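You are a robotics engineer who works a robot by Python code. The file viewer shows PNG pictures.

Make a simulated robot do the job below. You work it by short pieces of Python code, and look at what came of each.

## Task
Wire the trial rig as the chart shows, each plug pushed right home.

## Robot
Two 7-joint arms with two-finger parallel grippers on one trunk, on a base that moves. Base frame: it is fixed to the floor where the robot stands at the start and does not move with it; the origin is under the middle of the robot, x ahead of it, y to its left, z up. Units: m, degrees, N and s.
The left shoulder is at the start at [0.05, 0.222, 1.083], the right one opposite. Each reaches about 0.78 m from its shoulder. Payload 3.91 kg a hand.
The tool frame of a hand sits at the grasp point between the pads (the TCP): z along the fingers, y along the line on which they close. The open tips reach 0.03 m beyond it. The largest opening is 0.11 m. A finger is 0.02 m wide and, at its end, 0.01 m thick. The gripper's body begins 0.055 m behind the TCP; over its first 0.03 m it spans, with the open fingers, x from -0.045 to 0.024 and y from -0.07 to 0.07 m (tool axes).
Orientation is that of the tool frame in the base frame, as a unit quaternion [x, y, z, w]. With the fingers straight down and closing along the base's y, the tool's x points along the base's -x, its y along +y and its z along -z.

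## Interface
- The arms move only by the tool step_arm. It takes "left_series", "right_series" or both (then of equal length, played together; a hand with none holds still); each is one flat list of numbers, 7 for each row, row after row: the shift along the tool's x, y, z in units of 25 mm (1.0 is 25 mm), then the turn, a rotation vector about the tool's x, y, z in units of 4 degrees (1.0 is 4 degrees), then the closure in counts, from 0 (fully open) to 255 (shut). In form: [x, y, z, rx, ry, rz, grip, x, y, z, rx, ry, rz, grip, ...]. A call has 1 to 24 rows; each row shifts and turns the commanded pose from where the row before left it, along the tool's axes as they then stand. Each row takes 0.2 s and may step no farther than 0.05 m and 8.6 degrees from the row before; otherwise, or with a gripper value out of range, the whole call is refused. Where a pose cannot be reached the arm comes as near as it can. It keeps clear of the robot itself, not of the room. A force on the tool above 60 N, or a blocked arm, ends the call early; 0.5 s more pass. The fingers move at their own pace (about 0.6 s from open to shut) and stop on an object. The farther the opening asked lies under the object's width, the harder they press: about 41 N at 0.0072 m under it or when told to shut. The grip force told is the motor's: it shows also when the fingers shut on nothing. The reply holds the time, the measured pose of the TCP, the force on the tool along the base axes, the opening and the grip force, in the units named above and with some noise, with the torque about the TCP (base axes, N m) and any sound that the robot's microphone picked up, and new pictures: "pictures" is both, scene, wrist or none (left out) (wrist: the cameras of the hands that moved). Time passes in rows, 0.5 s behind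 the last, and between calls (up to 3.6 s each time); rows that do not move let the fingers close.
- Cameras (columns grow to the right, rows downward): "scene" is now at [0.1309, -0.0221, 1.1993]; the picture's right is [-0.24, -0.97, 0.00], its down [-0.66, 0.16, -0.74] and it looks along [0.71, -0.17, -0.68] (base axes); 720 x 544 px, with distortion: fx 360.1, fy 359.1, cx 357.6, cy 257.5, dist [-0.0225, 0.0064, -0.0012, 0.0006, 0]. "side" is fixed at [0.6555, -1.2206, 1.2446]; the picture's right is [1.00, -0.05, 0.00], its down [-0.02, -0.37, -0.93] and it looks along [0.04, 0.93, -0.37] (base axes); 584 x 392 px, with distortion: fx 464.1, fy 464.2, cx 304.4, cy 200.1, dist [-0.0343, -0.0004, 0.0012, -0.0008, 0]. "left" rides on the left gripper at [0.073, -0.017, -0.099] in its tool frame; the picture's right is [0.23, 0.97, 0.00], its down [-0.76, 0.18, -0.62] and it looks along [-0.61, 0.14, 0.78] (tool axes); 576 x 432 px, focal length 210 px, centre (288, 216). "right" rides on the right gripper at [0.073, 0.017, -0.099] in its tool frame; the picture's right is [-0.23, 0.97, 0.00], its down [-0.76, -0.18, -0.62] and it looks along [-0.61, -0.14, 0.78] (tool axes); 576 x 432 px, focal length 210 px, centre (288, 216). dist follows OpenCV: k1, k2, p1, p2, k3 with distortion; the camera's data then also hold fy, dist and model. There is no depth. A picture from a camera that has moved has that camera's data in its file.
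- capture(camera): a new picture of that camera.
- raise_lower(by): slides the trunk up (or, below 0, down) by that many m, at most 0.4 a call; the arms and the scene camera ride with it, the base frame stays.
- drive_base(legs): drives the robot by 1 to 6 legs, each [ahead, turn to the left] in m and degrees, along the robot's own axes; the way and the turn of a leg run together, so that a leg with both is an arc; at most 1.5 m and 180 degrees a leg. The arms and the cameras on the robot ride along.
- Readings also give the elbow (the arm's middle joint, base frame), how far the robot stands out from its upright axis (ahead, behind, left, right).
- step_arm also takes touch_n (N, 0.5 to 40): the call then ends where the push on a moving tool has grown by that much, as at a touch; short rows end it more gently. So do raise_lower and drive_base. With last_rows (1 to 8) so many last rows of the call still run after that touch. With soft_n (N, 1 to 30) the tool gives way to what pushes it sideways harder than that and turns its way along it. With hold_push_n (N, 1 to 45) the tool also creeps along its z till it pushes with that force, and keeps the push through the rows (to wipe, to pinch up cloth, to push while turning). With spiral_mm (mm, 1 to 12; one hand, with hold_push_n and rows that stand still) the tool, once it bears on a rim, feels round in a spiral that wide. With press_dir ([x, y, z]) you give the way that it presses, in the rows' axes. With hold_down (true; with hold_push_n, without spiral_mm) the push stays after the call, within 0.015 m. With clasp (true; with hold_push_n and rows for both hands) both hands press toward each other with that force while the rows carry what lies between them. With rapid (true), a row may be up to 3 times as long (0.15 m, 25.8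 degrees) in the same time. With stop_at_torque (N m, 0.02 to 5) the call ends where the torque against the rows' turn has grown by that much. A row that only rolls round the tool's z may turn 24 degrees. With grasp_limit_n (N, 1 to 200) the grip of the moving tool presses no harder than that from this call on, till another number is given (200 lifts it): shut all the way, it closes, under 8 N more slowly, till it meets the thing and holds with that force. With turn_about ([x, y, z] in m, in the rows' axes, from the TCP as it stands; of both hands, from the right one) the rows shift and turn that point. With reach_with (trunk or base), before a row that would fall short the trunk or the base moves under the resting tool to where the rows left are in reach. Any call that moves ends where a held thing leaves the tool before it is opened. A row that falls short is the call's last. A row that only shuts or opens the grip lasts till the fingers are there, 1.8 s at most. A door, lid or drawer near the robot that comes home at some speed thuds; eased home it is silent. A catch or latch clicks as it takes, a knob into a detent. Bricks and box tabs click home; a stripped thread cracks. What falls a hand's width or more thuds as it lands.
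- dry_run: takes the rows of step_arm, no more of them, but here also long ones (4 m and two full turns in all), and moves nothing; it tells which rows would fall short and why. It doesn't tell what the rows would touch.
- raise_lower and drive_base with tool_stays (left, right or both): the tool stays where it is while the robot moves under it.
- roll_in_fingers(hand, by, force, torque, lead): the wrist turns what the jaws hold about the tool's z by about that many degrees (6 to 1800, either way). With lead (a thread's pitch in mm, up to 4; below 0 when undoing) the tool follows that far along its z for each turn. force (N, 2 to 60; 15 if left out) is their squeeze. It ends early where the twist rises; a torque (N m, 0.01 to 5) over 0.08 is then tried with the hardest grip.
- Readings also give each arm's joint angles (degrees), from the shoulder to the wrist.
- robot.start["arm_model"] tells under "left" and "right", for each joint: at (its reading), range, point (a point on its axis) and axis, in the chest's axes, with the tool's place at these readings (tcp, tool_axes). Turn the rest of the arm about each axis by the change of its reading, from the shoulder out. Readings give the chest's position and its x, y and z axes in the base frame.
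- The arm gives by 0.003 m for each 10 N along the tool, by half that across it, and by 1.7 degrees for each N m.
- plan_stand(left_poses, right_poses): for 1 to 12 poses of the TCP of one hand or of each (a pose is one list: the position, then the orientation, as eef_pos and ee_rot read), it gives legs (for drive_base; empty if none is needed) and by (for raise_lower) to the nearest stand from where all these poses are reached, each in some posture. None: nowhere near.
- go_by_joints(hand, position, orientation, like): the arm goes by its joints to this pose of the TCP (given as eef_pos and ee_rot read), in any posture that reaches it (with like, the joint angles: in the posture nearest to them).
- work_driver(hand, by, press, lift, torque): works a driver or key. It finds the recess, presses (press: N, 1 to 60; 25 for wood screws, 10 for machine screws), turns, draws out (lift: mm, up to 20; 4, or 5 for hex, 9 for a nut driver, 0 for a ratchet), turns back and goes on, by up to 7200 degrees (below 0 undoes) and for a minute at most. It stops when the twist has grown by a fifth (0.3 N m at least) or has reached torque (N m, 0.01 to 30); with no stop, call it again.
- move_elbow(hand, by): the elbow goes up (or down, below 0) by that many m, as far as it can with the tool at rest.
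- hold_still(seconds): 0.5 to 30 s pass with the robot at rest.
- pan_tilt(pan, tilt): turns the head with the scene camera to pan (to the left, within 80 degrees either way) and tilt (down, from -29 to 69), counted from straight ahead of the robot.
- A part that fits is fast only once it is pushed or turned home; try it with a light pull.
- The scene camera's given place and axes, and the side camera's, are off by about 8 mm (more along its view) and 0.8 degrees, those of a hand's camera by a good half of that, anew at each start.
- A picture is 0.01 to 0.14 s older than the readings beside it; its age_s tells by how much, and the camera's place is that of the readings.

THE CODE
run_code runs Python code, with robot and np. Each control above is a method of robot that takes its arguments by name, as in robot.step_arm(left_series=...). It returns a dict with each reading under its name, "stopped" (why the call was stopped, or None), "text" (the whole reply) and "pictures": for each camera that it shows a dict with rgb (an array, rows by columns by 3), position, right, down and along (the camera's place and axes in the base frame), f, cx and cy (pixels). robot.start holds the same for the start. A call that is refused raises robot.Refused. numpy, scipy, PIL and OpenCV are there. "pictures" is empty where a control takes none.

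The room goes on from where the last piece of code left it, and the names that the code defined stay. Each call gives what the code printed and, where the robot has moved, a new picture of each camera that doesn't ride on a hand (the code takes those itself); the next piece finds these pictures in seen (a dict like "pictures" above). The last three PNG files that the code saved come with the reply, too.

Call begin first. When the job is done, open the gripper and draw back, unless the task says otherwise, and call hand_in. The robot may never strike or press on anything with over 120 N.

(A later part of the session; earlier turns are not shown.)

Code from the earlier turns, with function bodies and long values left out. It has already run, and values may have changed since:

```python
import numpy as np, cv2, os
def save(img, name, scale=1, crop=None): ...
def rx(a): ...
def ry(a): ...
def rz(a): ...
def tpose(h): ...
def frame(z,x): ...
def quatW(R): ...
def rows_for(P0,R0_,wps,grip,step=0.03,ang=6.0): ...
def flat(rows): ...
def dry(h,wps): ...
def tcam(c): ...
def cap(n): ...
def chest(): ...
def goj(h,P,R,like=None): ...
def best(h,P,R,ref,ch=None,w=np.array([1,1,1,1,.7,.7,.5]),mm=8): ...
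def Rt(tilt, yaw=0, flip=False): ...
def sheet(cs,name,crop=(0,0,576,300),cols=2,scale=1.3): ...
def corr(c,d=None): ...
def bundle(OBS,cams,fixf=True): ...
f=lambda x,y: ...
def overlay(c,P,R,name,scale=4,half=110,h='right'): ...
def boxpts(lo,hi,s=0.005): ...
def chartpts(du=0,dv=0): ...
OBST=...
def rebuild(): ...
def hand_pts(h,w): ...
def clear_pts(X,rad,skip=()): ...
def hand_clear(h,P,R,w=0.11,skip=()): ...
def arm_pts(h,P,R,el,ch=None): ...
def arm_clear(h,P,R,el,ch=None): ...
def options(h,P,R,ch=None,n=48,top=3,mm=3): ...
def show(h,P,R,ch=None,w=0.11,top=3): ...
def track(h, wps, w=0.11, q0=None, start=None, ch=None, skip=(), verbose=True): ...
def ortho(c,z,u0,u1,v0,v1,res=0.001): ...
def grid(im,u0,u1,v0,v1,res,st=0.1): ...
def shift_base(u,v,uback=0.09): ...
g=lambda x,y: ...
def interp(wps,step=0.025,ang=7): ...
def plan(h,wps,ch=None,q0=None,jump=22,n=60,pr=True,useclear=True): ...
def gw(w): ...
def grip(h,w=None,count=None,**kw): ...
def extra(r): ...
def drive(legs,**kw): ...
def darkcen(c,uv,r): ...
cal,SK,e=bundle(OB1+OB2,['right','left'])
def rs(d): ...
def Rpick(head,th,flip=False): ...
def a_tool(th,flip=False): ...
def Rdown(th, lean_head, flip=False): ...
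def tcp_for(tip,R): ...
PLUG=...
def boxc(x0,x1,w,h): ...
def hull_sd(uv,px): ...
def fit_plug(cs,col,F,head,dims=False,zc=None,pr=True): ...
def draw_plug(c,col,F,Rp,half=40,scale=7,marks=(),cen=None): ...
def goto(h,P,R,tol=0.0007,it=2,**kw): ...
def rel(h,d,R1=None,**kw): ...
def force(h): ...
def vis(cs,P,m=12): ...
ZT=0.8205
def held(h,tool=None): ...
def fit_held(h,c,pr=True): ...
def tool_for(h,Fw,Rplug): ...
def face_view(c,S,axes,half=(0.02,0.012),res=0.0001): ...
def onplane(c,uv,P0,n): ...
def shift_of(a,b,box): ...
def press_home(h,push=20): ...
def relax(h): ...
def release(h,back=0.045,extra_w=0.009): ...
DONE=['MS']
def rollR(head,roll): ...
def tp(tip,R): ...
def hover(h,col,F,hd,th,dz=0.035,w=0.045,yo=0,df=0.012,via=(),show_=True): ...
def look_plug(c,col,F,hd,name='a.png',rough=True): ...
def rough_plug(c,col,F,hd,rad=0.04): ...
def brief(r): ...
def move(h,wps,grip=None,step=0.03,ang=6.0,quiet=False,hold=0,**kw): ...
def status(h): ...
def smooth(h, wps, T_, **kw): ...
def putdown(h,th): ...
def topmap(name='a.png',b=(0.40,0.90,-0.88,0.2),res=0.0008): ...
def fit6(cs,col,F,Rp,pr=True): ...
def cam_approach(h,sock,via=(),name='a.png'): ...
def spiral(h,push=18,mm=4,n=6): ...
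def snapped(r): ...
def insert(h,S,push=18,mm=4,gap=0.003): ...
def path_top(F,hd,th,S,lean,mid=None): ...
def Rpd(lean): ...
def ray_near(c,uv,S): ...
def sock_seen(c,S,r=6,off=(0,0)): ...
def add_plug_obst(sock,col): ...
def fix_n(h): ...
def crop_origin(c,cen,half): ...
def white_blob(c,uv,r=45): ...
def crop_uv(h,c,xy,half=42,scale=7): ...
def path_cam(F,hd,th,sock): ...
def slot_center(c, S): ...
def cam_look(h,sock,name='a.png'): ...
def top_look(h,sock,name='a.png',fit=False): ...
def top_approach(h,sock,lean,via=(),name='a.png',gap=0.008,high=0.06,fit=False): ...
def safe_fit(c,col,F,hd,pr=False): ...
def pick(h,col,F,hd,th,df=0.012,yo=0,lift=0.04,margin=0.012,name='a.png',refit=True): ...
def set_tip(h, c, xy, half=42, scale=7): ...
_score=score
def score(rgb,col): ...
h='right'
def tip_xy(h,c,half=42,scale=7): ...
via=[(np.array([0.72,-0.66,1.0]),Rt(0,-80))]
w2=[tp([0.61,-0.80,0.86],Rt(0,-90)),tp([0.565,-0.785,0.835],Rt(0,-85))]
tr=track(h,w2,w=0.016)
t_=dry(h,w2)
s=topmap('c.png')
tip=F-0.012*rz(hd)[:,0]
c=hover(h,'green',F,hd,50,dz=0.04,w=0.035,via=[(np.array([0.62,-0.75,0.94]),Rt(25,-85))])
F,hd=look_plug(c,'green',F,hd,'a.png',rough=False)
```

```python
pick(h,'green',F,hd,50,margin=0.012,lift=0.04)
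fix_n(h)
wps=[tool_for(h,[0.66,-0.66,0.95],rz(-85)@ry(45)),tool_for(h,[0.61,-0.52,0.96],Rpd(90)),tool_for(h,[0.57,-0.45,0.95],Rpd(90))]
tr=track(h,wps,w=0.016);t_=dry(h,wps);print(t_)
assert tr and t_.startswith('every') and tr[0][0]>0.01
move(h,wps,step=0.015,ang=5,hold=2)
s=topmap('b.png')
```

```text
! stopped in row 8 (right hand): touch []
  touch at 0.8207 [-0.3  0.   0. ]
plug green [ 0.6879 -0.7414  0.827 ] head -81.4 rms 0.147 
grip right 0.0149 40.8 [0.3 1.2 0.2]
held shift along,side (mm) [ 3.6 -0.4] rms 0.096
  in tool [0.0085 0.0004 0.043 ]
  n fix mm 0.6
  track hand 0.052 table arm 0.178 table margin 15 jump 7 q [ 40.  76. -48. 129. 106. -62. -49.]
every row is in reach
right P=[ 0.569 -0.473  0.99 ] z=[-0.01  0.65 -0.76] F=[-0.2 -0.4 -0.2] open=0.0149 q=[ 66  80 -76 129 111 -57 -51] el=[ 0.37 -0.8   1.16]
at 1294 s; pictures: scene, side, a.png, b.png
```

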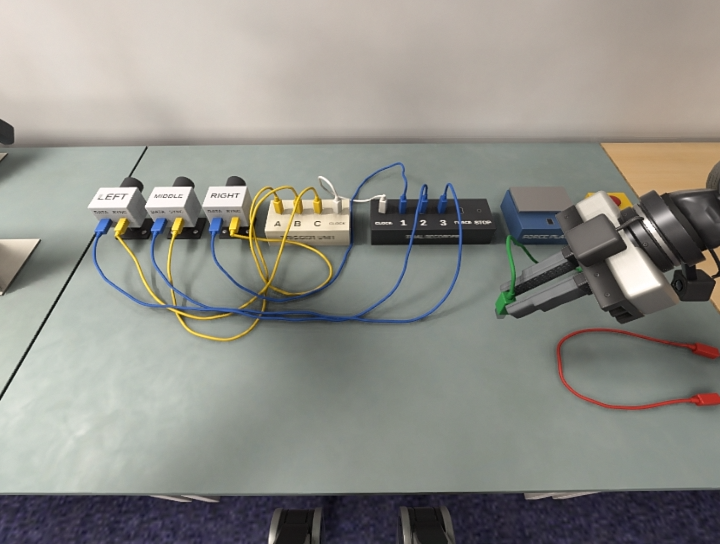

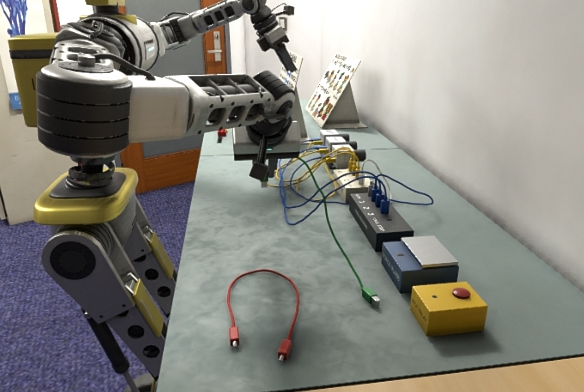

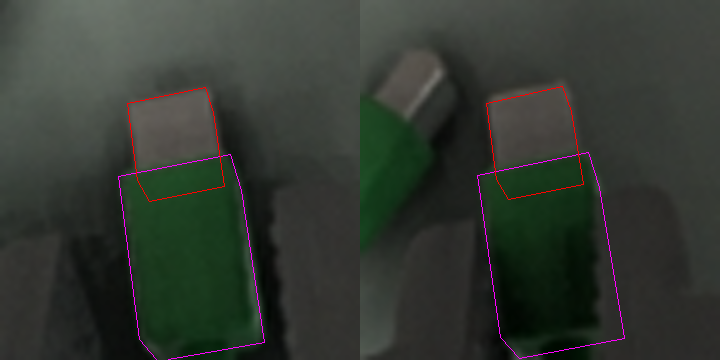

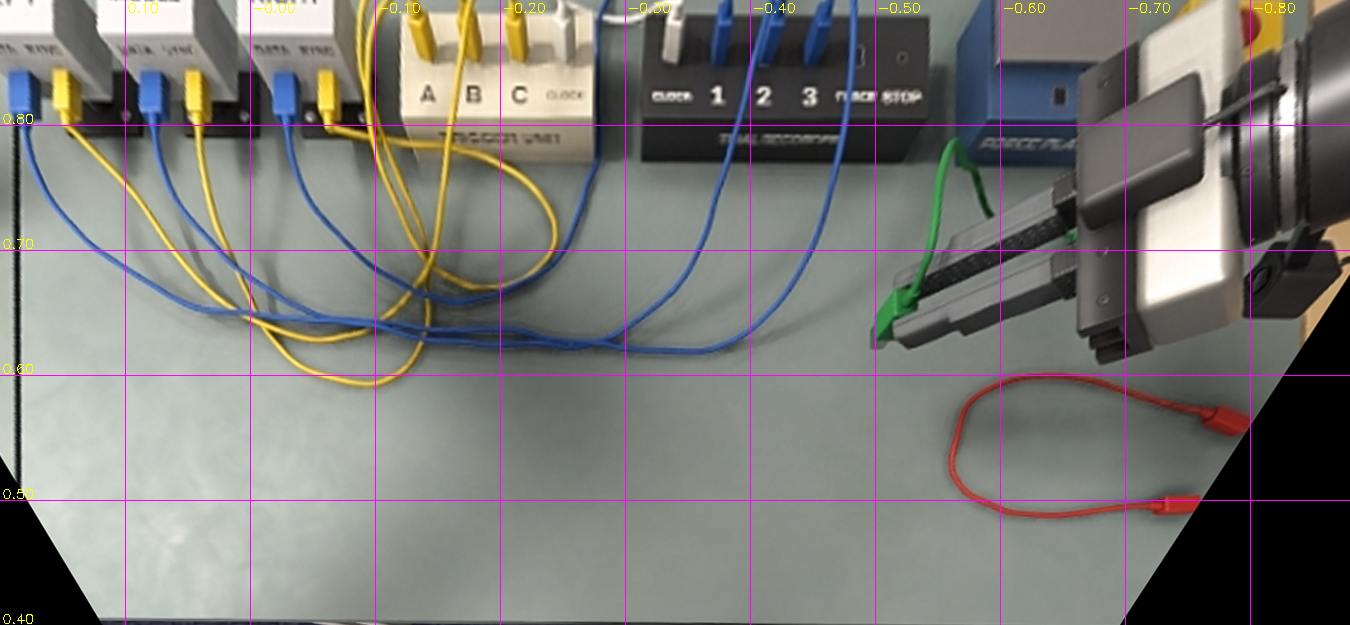

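```python
wps=[tool_for(h,[0.63,-0.56,0.98],rz(-90)@ry(25)),tool_for(h,[0.81,-0.58,1.01],rz(-75)@ry(25)),tool_for(h,[0.83,-0.52,0.98],rz(-85)@ry(75))]
tr=track(h,wps,w=0.016);t_=dry(h,wps);print(t_)
assert tr and t_.startswith('every') and tr[0][0]>0.01
move(h,wps,step=0.015,ang=5,hold=2)
s=cap('scene');save(s,'a.png',2)
print(hand_clear(h,*tool_for(h,SK['RF'],Rpd(90)),0.024,('rec',)))
```

```text
track hand 0.119 pR3 arm 0.199 wall margin 2 jump 8 q [ 83.  34. -70.  50.  99. -94. -79.]
every row is in reach
right P=[ 0.832 -0.531  1.022] z=[-0.04  0.42 -0.91] F=[-0.3 -0.5  0.5] open=0.0149 q=[ 88  34 -84  49 110 -89 -80] el=[ 0.56 -0.66  1.18]
(0.02511528401819801, 'pR3')
at 1303 s; pictures: scene, side, a.png
```

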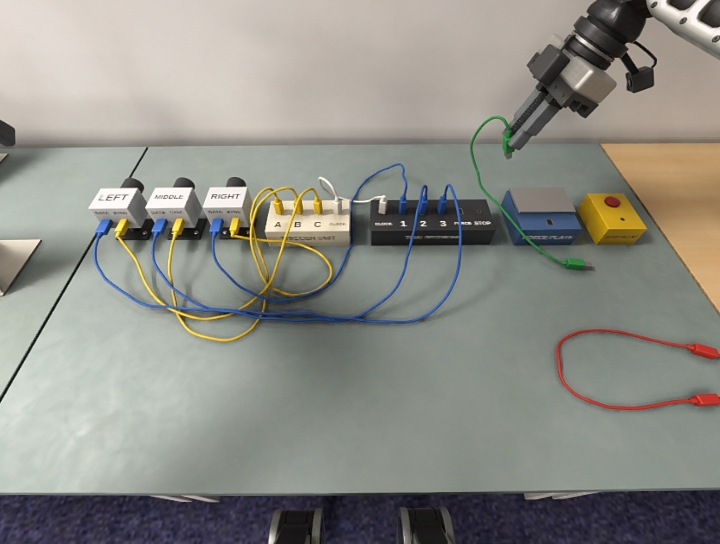

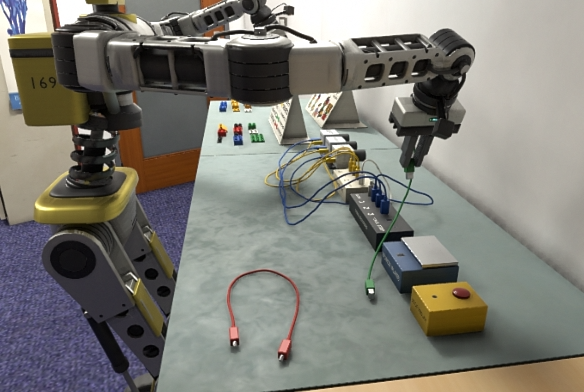

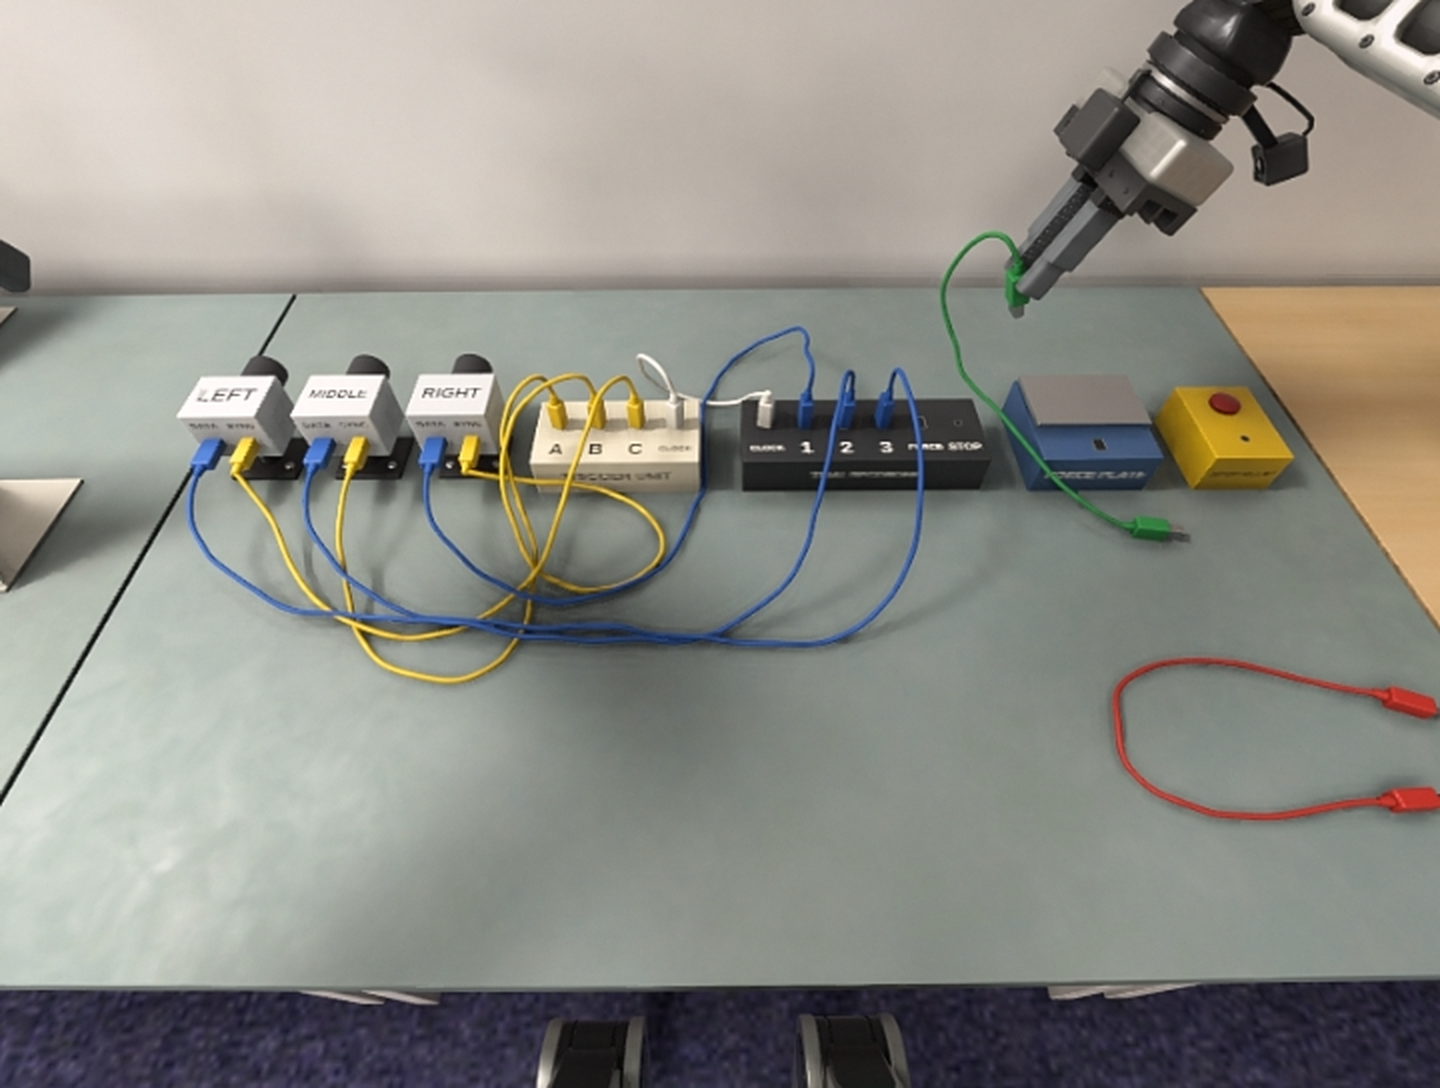

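```python
via=[tool_for(h,[0.845,-0.49,0.93],Rpd(90))]
c=top_approach(h,'RF',90,via=via,high=0.025)
save(c,'c.png',2)
s=topmap('b.png')
```

```text
track hand 0.025 pR3 arm 0.192 wall margin 29 jump 5 q [ 69.  35. -71.  52. 112. -76. -82.]
every row is in reach
right P=[ 0.819 -0.493  0.921] z=[-0.    0.64 -0.77] F=[0. 0. 0.] open=0.0149 q=[ 72  36 -79  52 119 -74 -84] el=[ 0.54 -0.67  1.12]
nominal [ 0.8191 -0.4704  0.8631] tip [ 0.8187 -0.4716  0.8701] axis [-0.005 -0.001 -1.   ]
at 1306 s; pictures: scene, side, a.png, c.png, b.png
```

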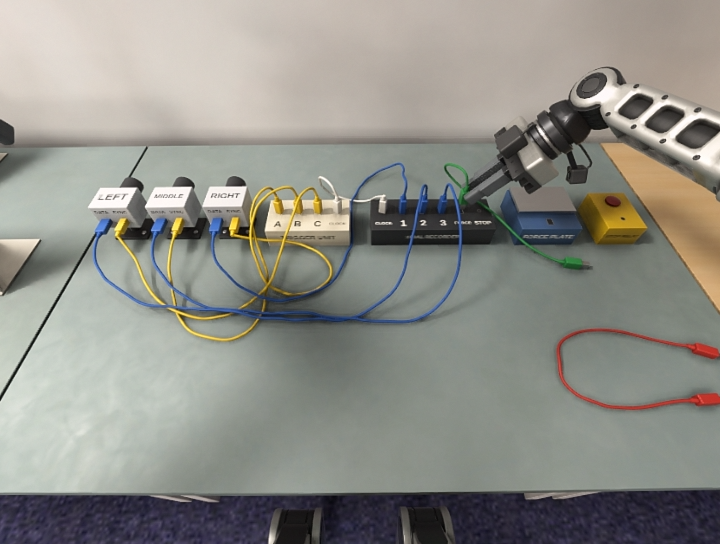

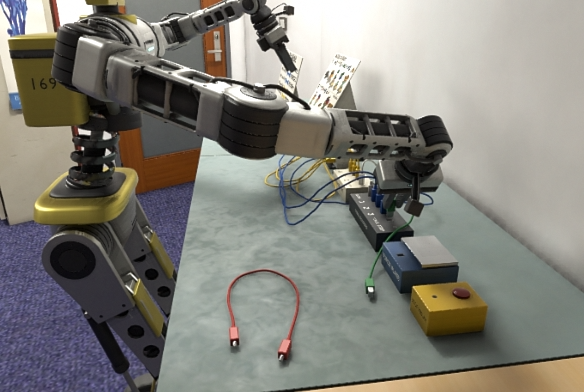

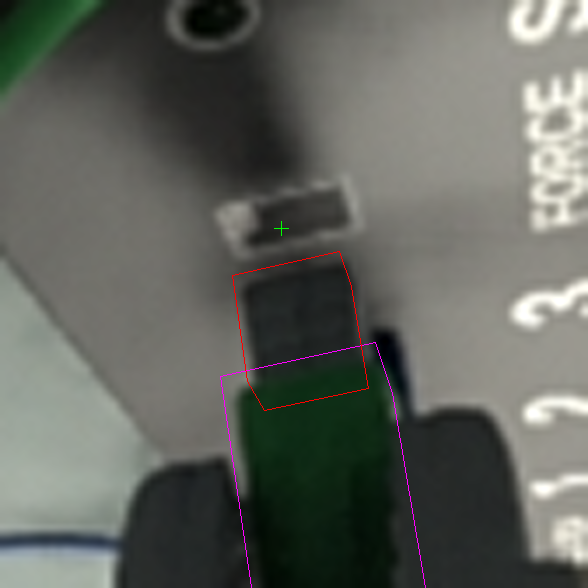

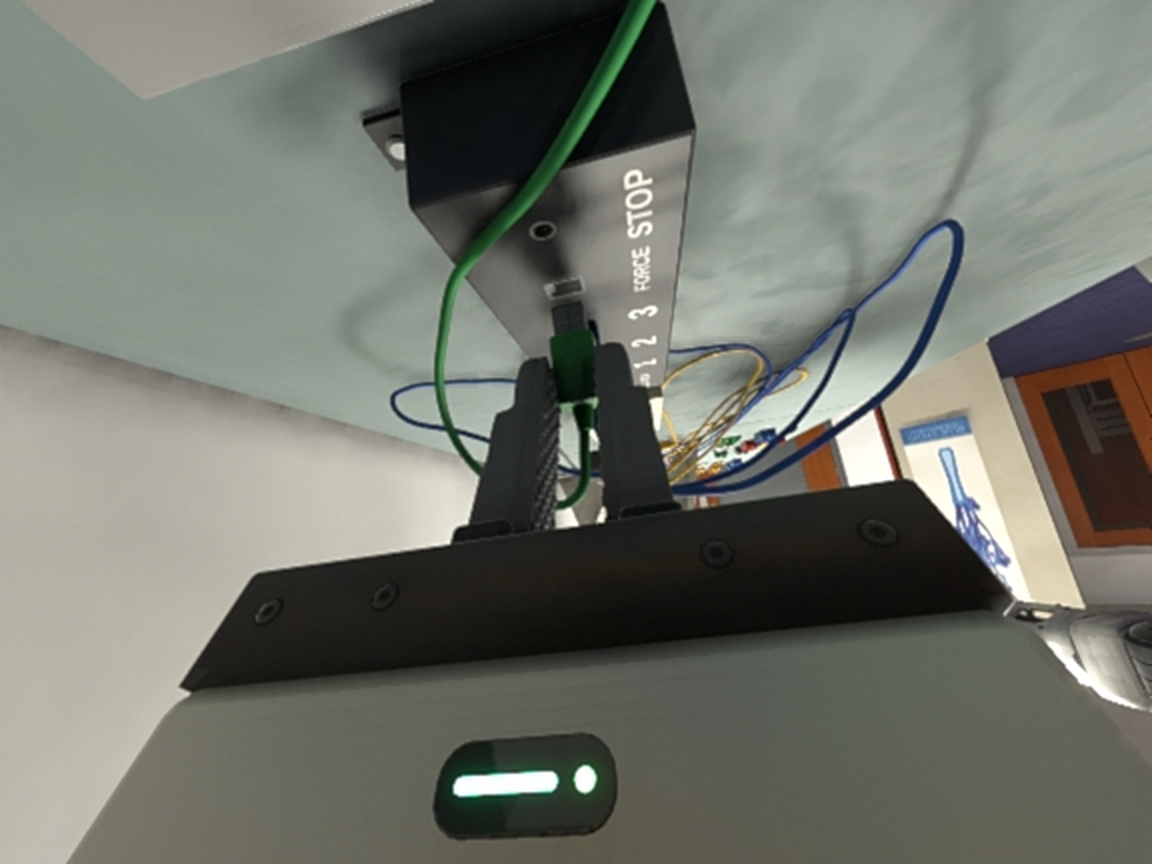

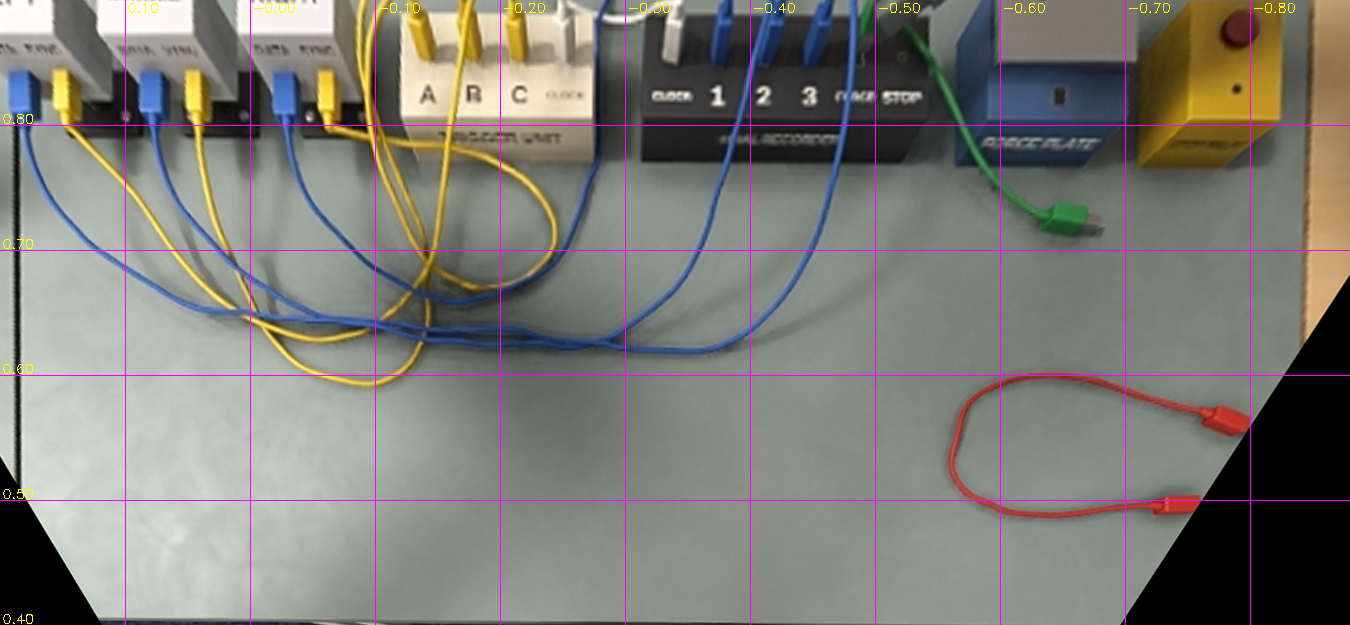

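```python
t=tip_xy(h,c)
S=ray_near(c,crop_uv(h,c,(290,217)),SK['RF']);print(S)
set_tip(h,c,t+[11,9])
r=insert(h,S,push=18,mm=4)
c=top_look(h,'RF')
print(snapped(r))
```

```text
[ 0.818  -0.4708  0.8622]
tip moved [-1.   0.   1.3] in tool [0.0075 0.0014 0.0424]
spiral ('stopped in row 6 (right hand): it sank and bears again, or is held from two sides', ['the right tool went since the first touch: [-0.002, -0.0023, -0.0134]', 'heard: snap']) | face [ 0.8188 -0.4696  0.8624] F [-1.9 -0.6  2.6] open 0.0149
  body face short of the socket face by 0.2 mm
nominal [ 0.8191 -0.4704  0.8631] tip [ 0.8189 -0.4692  0.8504] axis [ 0.007  0.035 -0.999]
True
at 1312 s; pictures: scene, side, a.png
```

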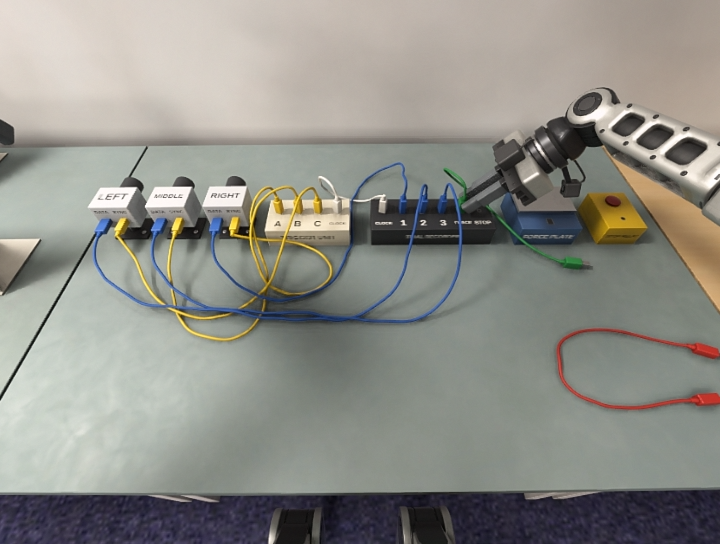

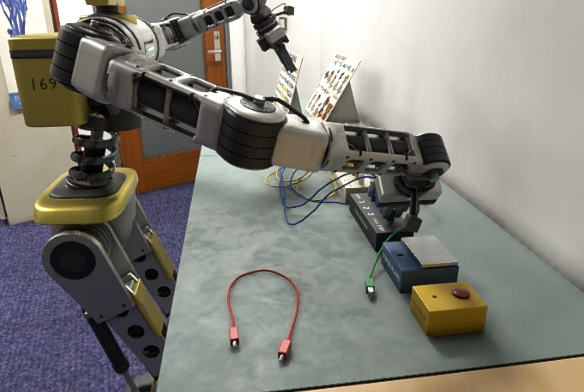

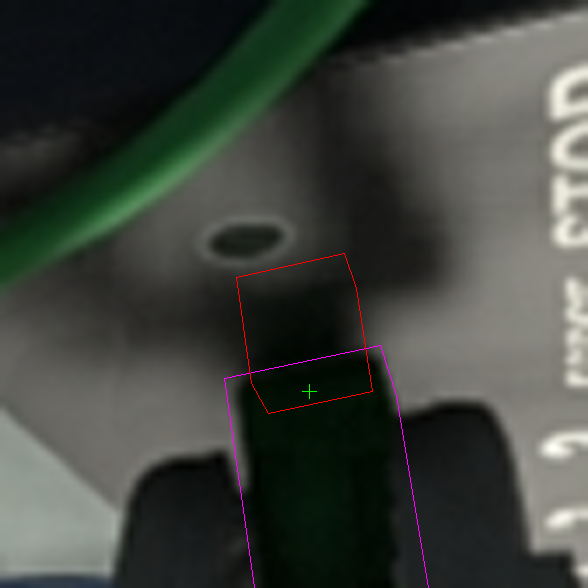

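```python
release(h,extra_w=0.008)
DONE.append('RF');add_plug_obst('RF','green')
c=cap(h);save(c,'c.png',2)
P,R=tpose(h);move(h,[(P-0.05*R[:,2]+[-0.0,-0.0,0.02],None)],step=0.015)
s=topmap('b.png')
F,hd=rough_plug(s,'green',[0.722,-0.665,0.827],-95,rad=0.028);print(F,hd)
Rv=Rt(0,-92);move(h,[tp([0.715,-0.66,0.90],Rv)],grip=gw(0.035),step=0.02,hold=2)
c=cap(h);save(c,'a.png',2)
```

```text
grip right 0.0238 0.1 [0.6 0.1 0.7]
right P=[ 0.817 -0.558  0.992] z=[ 0.01  0.67 -0.75] F=[0.7 0.5 0.4] open=0.0238 q=[ 77  43 -75  51 121 -84 -85] el=[ 0.53 -0.7   1.14]
[ 0.7235 -0.6598  0.827 ] -86.97397321956299
right P=[ 0.715 -0.659  0.93 ] z=[-0.    0.01 -1.  ] F=[-0.2 -0.7 -0.2] open=0.0347 q=[ 82  63 -91  89  87 -81 -62] el=[ 0.45 -0.77  1.16]
at 1320 s; pictures: scene, side, c.png, b.png, a.png
```

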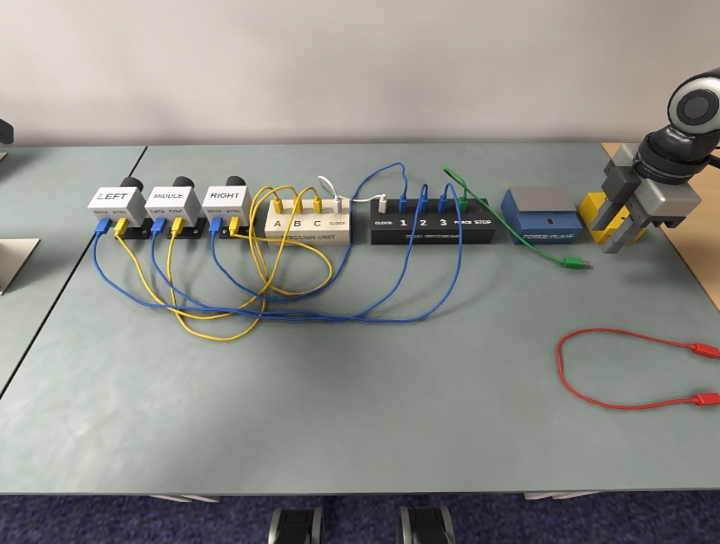

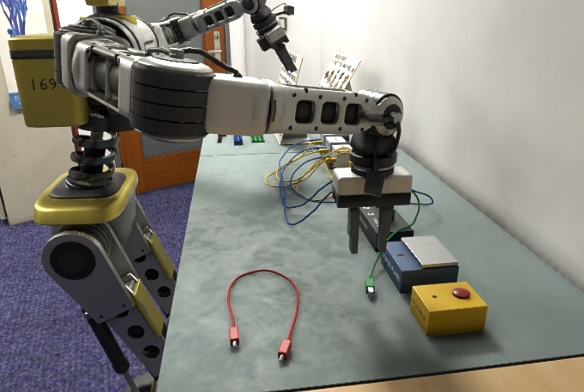

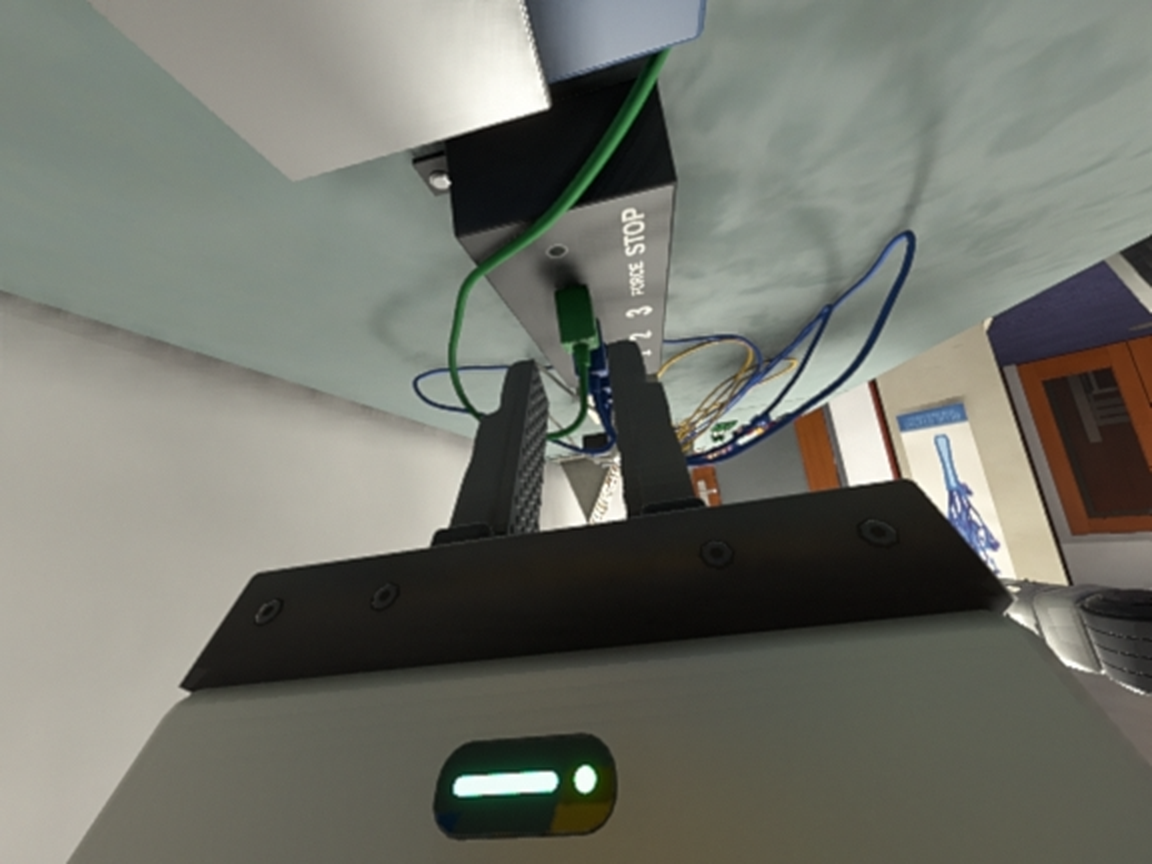

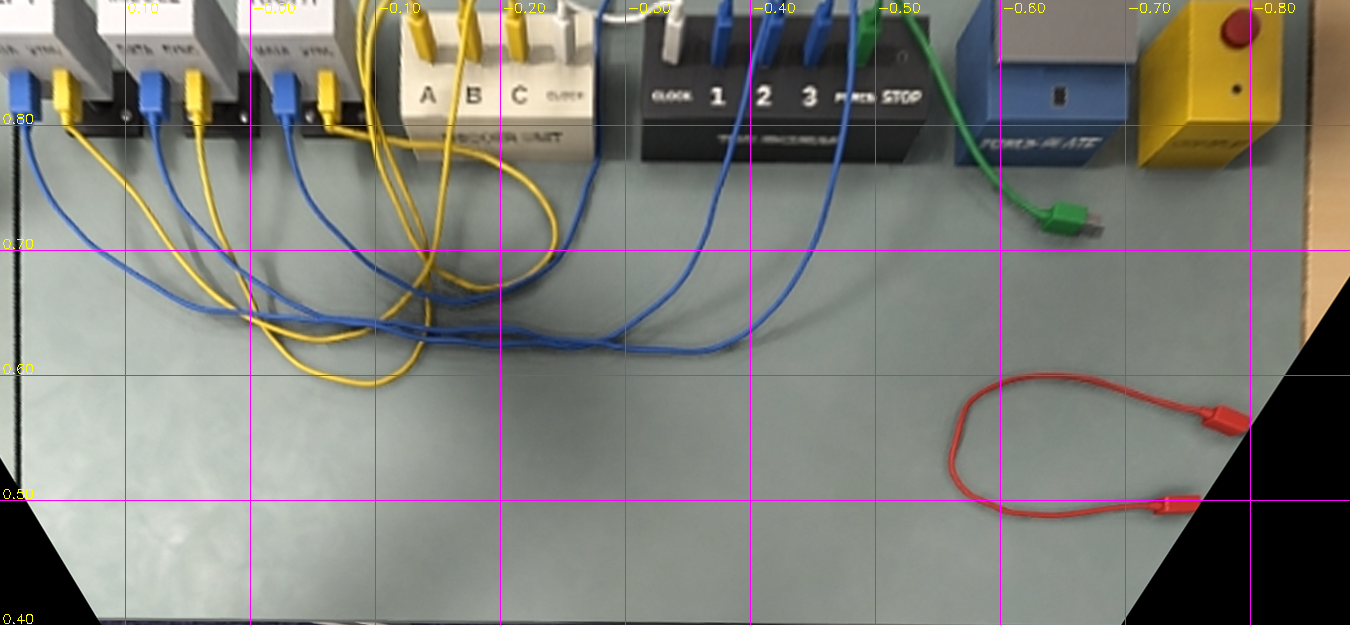

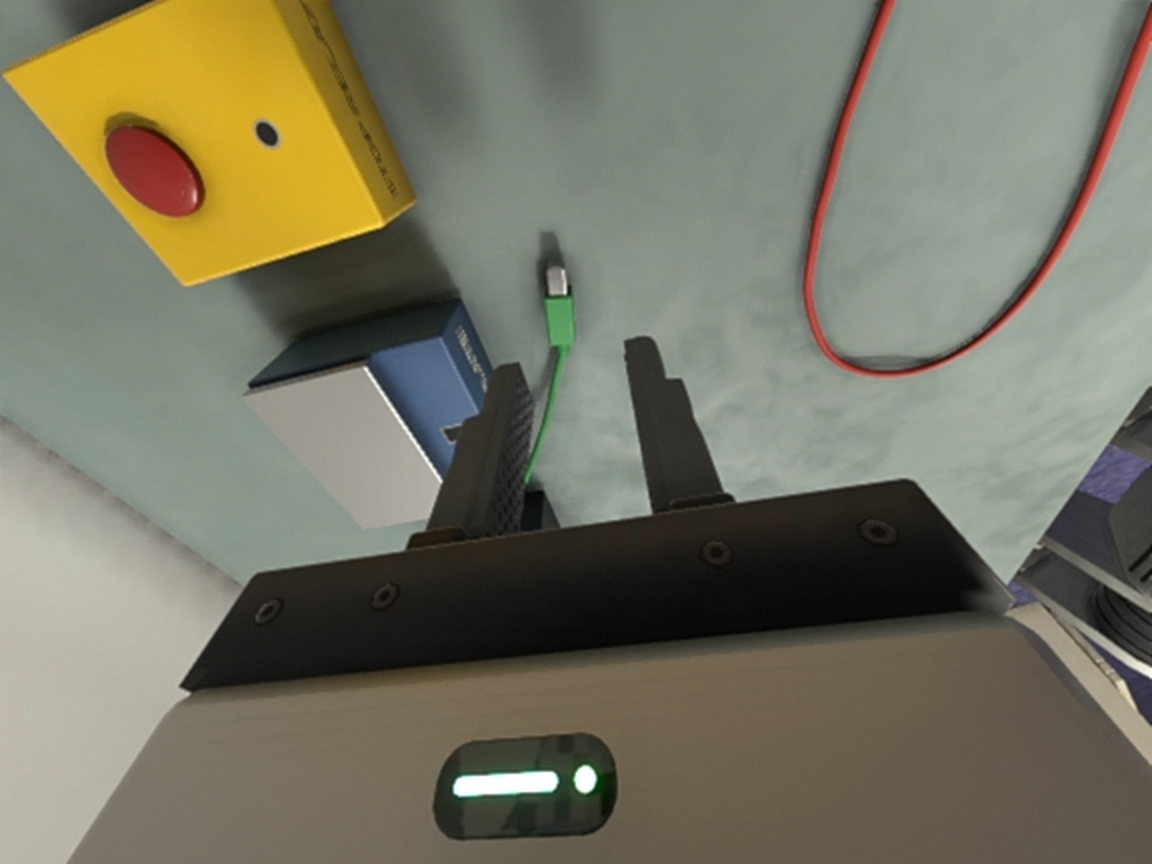

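```python
PLUG['greene']={'L':0.024,'W':0.013,'H':0.016,'tl':0.012,'tw':0.008,'th':0.0115}
def score(rgb,col): return _score(rgb,{'bluee':'blue','greene':'green'}.get(col,col))
F,hd=rough_plug(c,'greene',F,hd,rad=0.025)
F,hd=look_plug(c,'greene',F,hd,'a.png',rough=False)
for th in (35,40,45,50):
    for yo in (0,12):
        tip=F-0.012*rz(hd)[:,0];tip[2]=ZT+0.01*np.sin(np.radians(th))
        print(th,yo,hand_clear(h,*tp(tip,Rt(th,hd+yo)),0.026,('table',)))
print(OBST['fp'].min(0),OBST['fp'].max(0))
```

```text
plug greene [ 0.7246 -0.6596  0.8285] head -99.3 rms 0.185 
35 0 (0.0031854833570944194, 'fp')
35 12 (0.010121785336450678, 'fp')
40 0 (0.0013589068542480508, 'fp')
40 12 (0.00463647971560309, 'fp')
45 0 (0.0017447979485864643, 'fp')
45 12 (0.0013072217252460571, 'fp')
50 0 (0.0015651619662265693, 'fp')
50 12 (0.0021043830946157293, 'fp')
[ 0.77  -0.672  0.813] [ 0.875 -0.568  0.872]
at 1320 s; pictures: a.png
```

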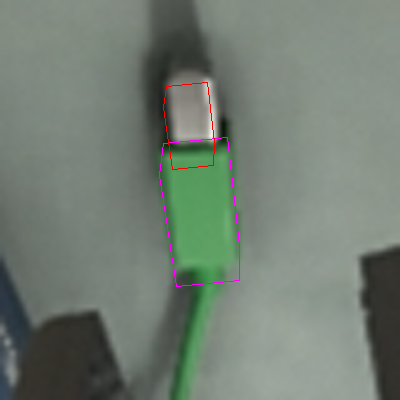

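```python
tip=F-0.012*rz(hd)[:,0];tip[2]=ZT
print(hand_clear(h,*tp(tip,Rt(0,hd)),0.026,('table',)))
pick(h,'greene',F,hd,0,refit=False,name=None,lift=0.012,margin=0.013)
w2=[tp([0.665,-0.665,0.832],Rt(0,-100))]
tr=track(h,w2,w=0.016);t_=dry(h,w2);print(t_);assert tr and t_.startswith('every')
move(h,w2,step=0.008,ang=4,hold=2)
print(putdown(h,0))
c=cap(h);save(c,'b.png',2)
F,hd=rough_plug(c,'greene',[0.663,-0.677,0.8285],-100,rad=0.025)
F,hd=look_plug(c,'greene',F,hd,'a.png',rough=False)
```

```text
(0.01326212134844426, 'fp')
  ! stopped in row 10 (right hand): touch []
  touch at 0.8189 [-0.2  0.4  0.7]
grip right 0.0129 40.9 [0.5 0.  0.5]
  in tool [0.0134 0.     0.0234]
  track hand 0.011 table arm 0.194 table margin 42 jump 4 q [ 72.  69. -93.  97.  81. -71. -50.]
every row is in reach
right P=[ 0.665 -0.664  0.864] z=[ 0.  0. -1.] F=[-0.3  0.2 -0.7] open=0.0127 q=[ 72  69 -92  97  81 -72 -50] el=[ 0.42 -0.78  1.15]
  ! stopped in row 6 (right hand): touch []
grip right 0.025 0.1 [ 0.9 -0.1  0.1]
[ 0.6626 -0.6789  0.8292]
plug greene [ 0.6633 -0.6779  0.8285] head -99.2 rms 0.184
at 1335 s; pictures: scene, side, b.png, a.png
```

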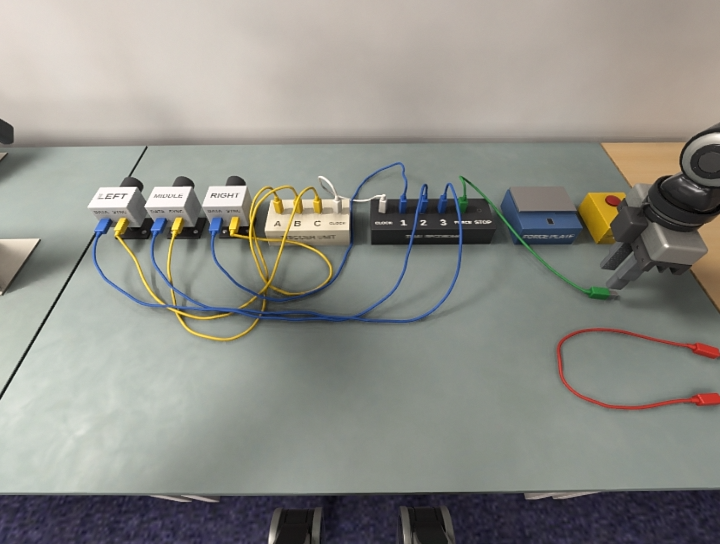

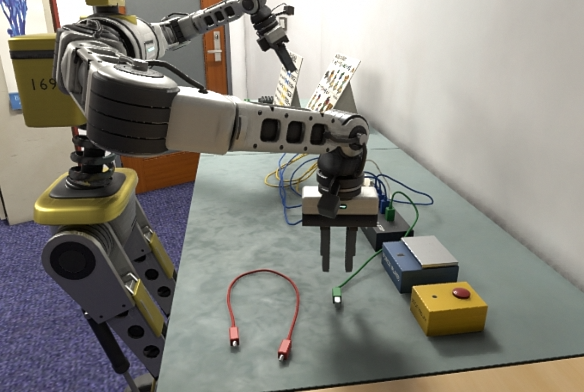

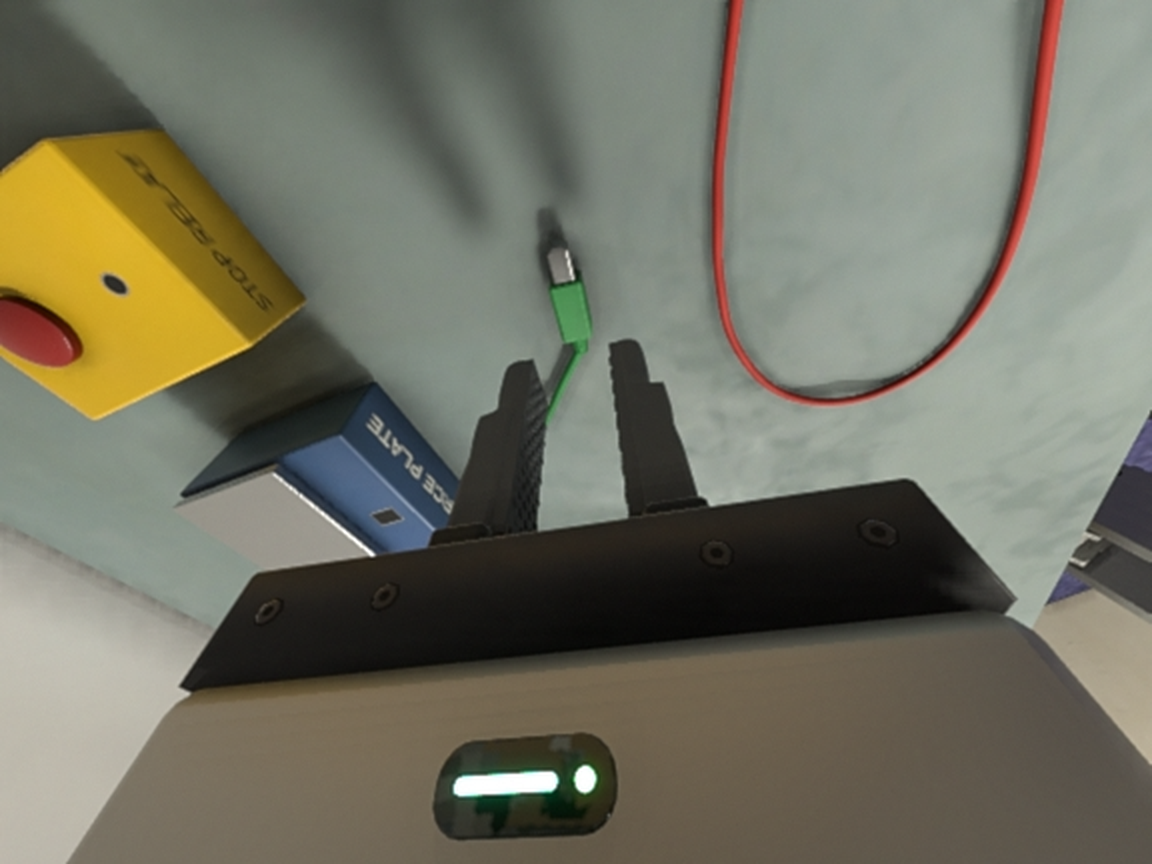

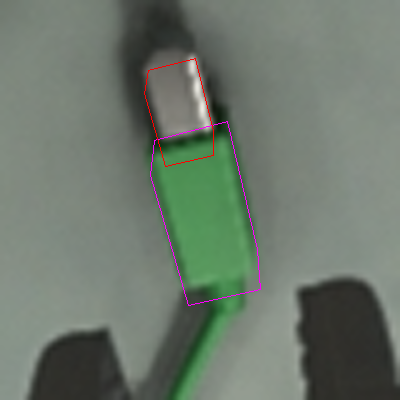

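```python
tip=F-0.012*rz(hd)[:,0];tip[2]=ZT+0.008
print(hand_clear(h,*tp(tip,Rt(50,hd)),0.026,('table',)))
c=hover(h,'greene',F,hd,50,dz=0.035,w=0.03)
F,hd,ok=safe_fit(c,'greene',F,hd,True)
pick(h,'greene',F,hd,50,margin=0.012,lift=0.03)
fix_n(h)
S=SK['FP']
wps=[tool_for(h,[0.69,-0.66,0.93],rz(-100)@ry(40)),tool_for(h,[0.75,-0.64,0.95],Rpd(50)),tool_for(h,S+[0,0,0.06],Rpd(0)),tool_for(h,S+[0,0,0.018],Rpd(0))]
tr=track(h,wps,w=0.016);t_=dry(h,wps);print(t_)
print(hand_clear(h,*tool_for(h,S,Rpd(0)),0.022,()))
```

```text
(0.021231755432329854, 'fp')
  track hand 0.035 table arm 0.120 pRF margin 10 jump 5 q [  84.   40. -118.   93.   63. -105.  -23.]
right P=[ 0.667 -0.645  0.88 ] z=[-0.12 -0.76 -0.64] F=[ 0.   0.9 -0.2] open=0.03 q=[  78   42 -109   92   58 -110  -25] el=[ 0.53 -0.7   1.13]
plug greene [ 0.6641 -0.6815  0.8285] head -100.6 rms 0.08 
  ! stopped in row 10 (right hand): touch []
  touch at 0.8203 [-0.6 -0.5  0.5]
plug greene [ 0.6637 -0.6808  0.8285] head -100.2 rms 0.125 
grip right 0.0128 40.9 [-0.3 -0.1  0.2]
held shift along,side (mm) [1.7 0.8] rms 0.068
  in tool [ 0.0079 -0.0008  0.0408]
  n fix mm 0.0
  track hand 0.016 fp arm 0.168 table margin 9 jump 12 q [ 57.  67. -74. 106.  43. -51.  52.]
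every row is in reach
(0.0017905767537981265, 'fp')
at 1346 s; pictures: scene, side, a.png
```

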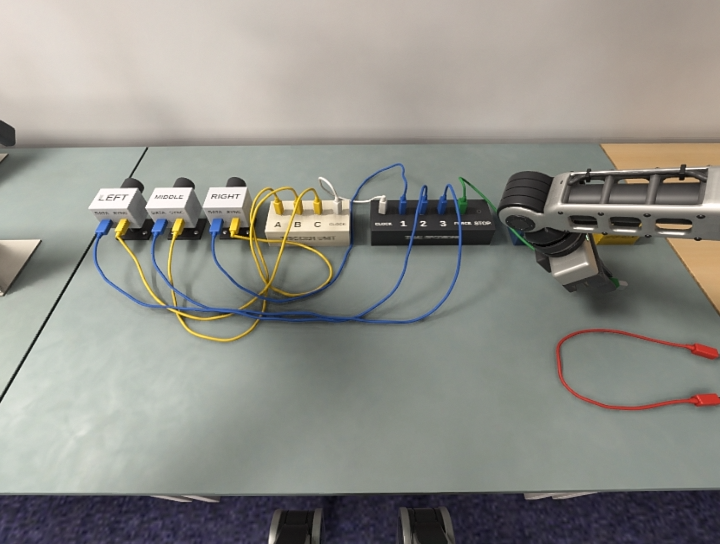

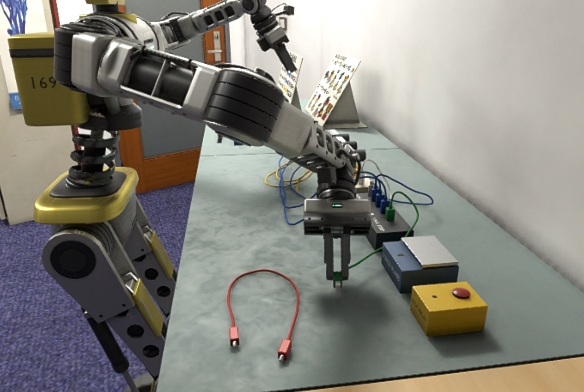

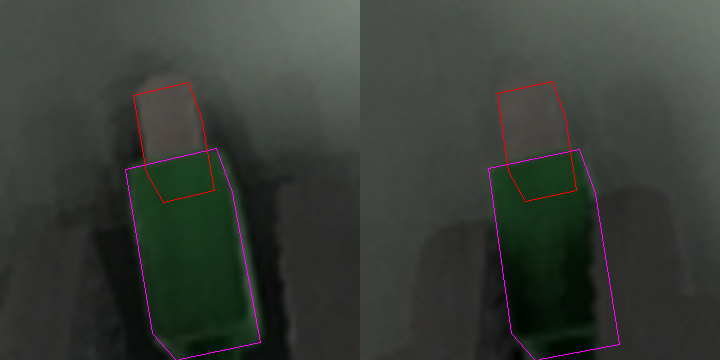

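```python
c=top_approach(h,'FP',0,via=wps[:2],high=0.045)
save(c,'c.png',2)
s=cap('scene');save(s,'b.png',2)
```

```text
track hand 0.018 fp arm 0.168 table margin 9 jump 13 q [ 57.  68. -74. 106.  43. -51.  52.]
every row is in reach
right P=[ 0.768 -0.62   0.918] z=[ 0.64  0.   -0.77] F=[ 0.5  0.2 -0.3] open=0.0124 q=[ 72  68 -91 106  44 -46  57] el=[ 0.42 -0.78  1.15]
nominal [ 0.7884 -0.6204  0.8633] tip [ 0.7882 -0.6202  0.8693] axis [-0.005  0.002 -1.   ]
at 1355 s; pictures: scene, side, a.png, c.png, b.png
```

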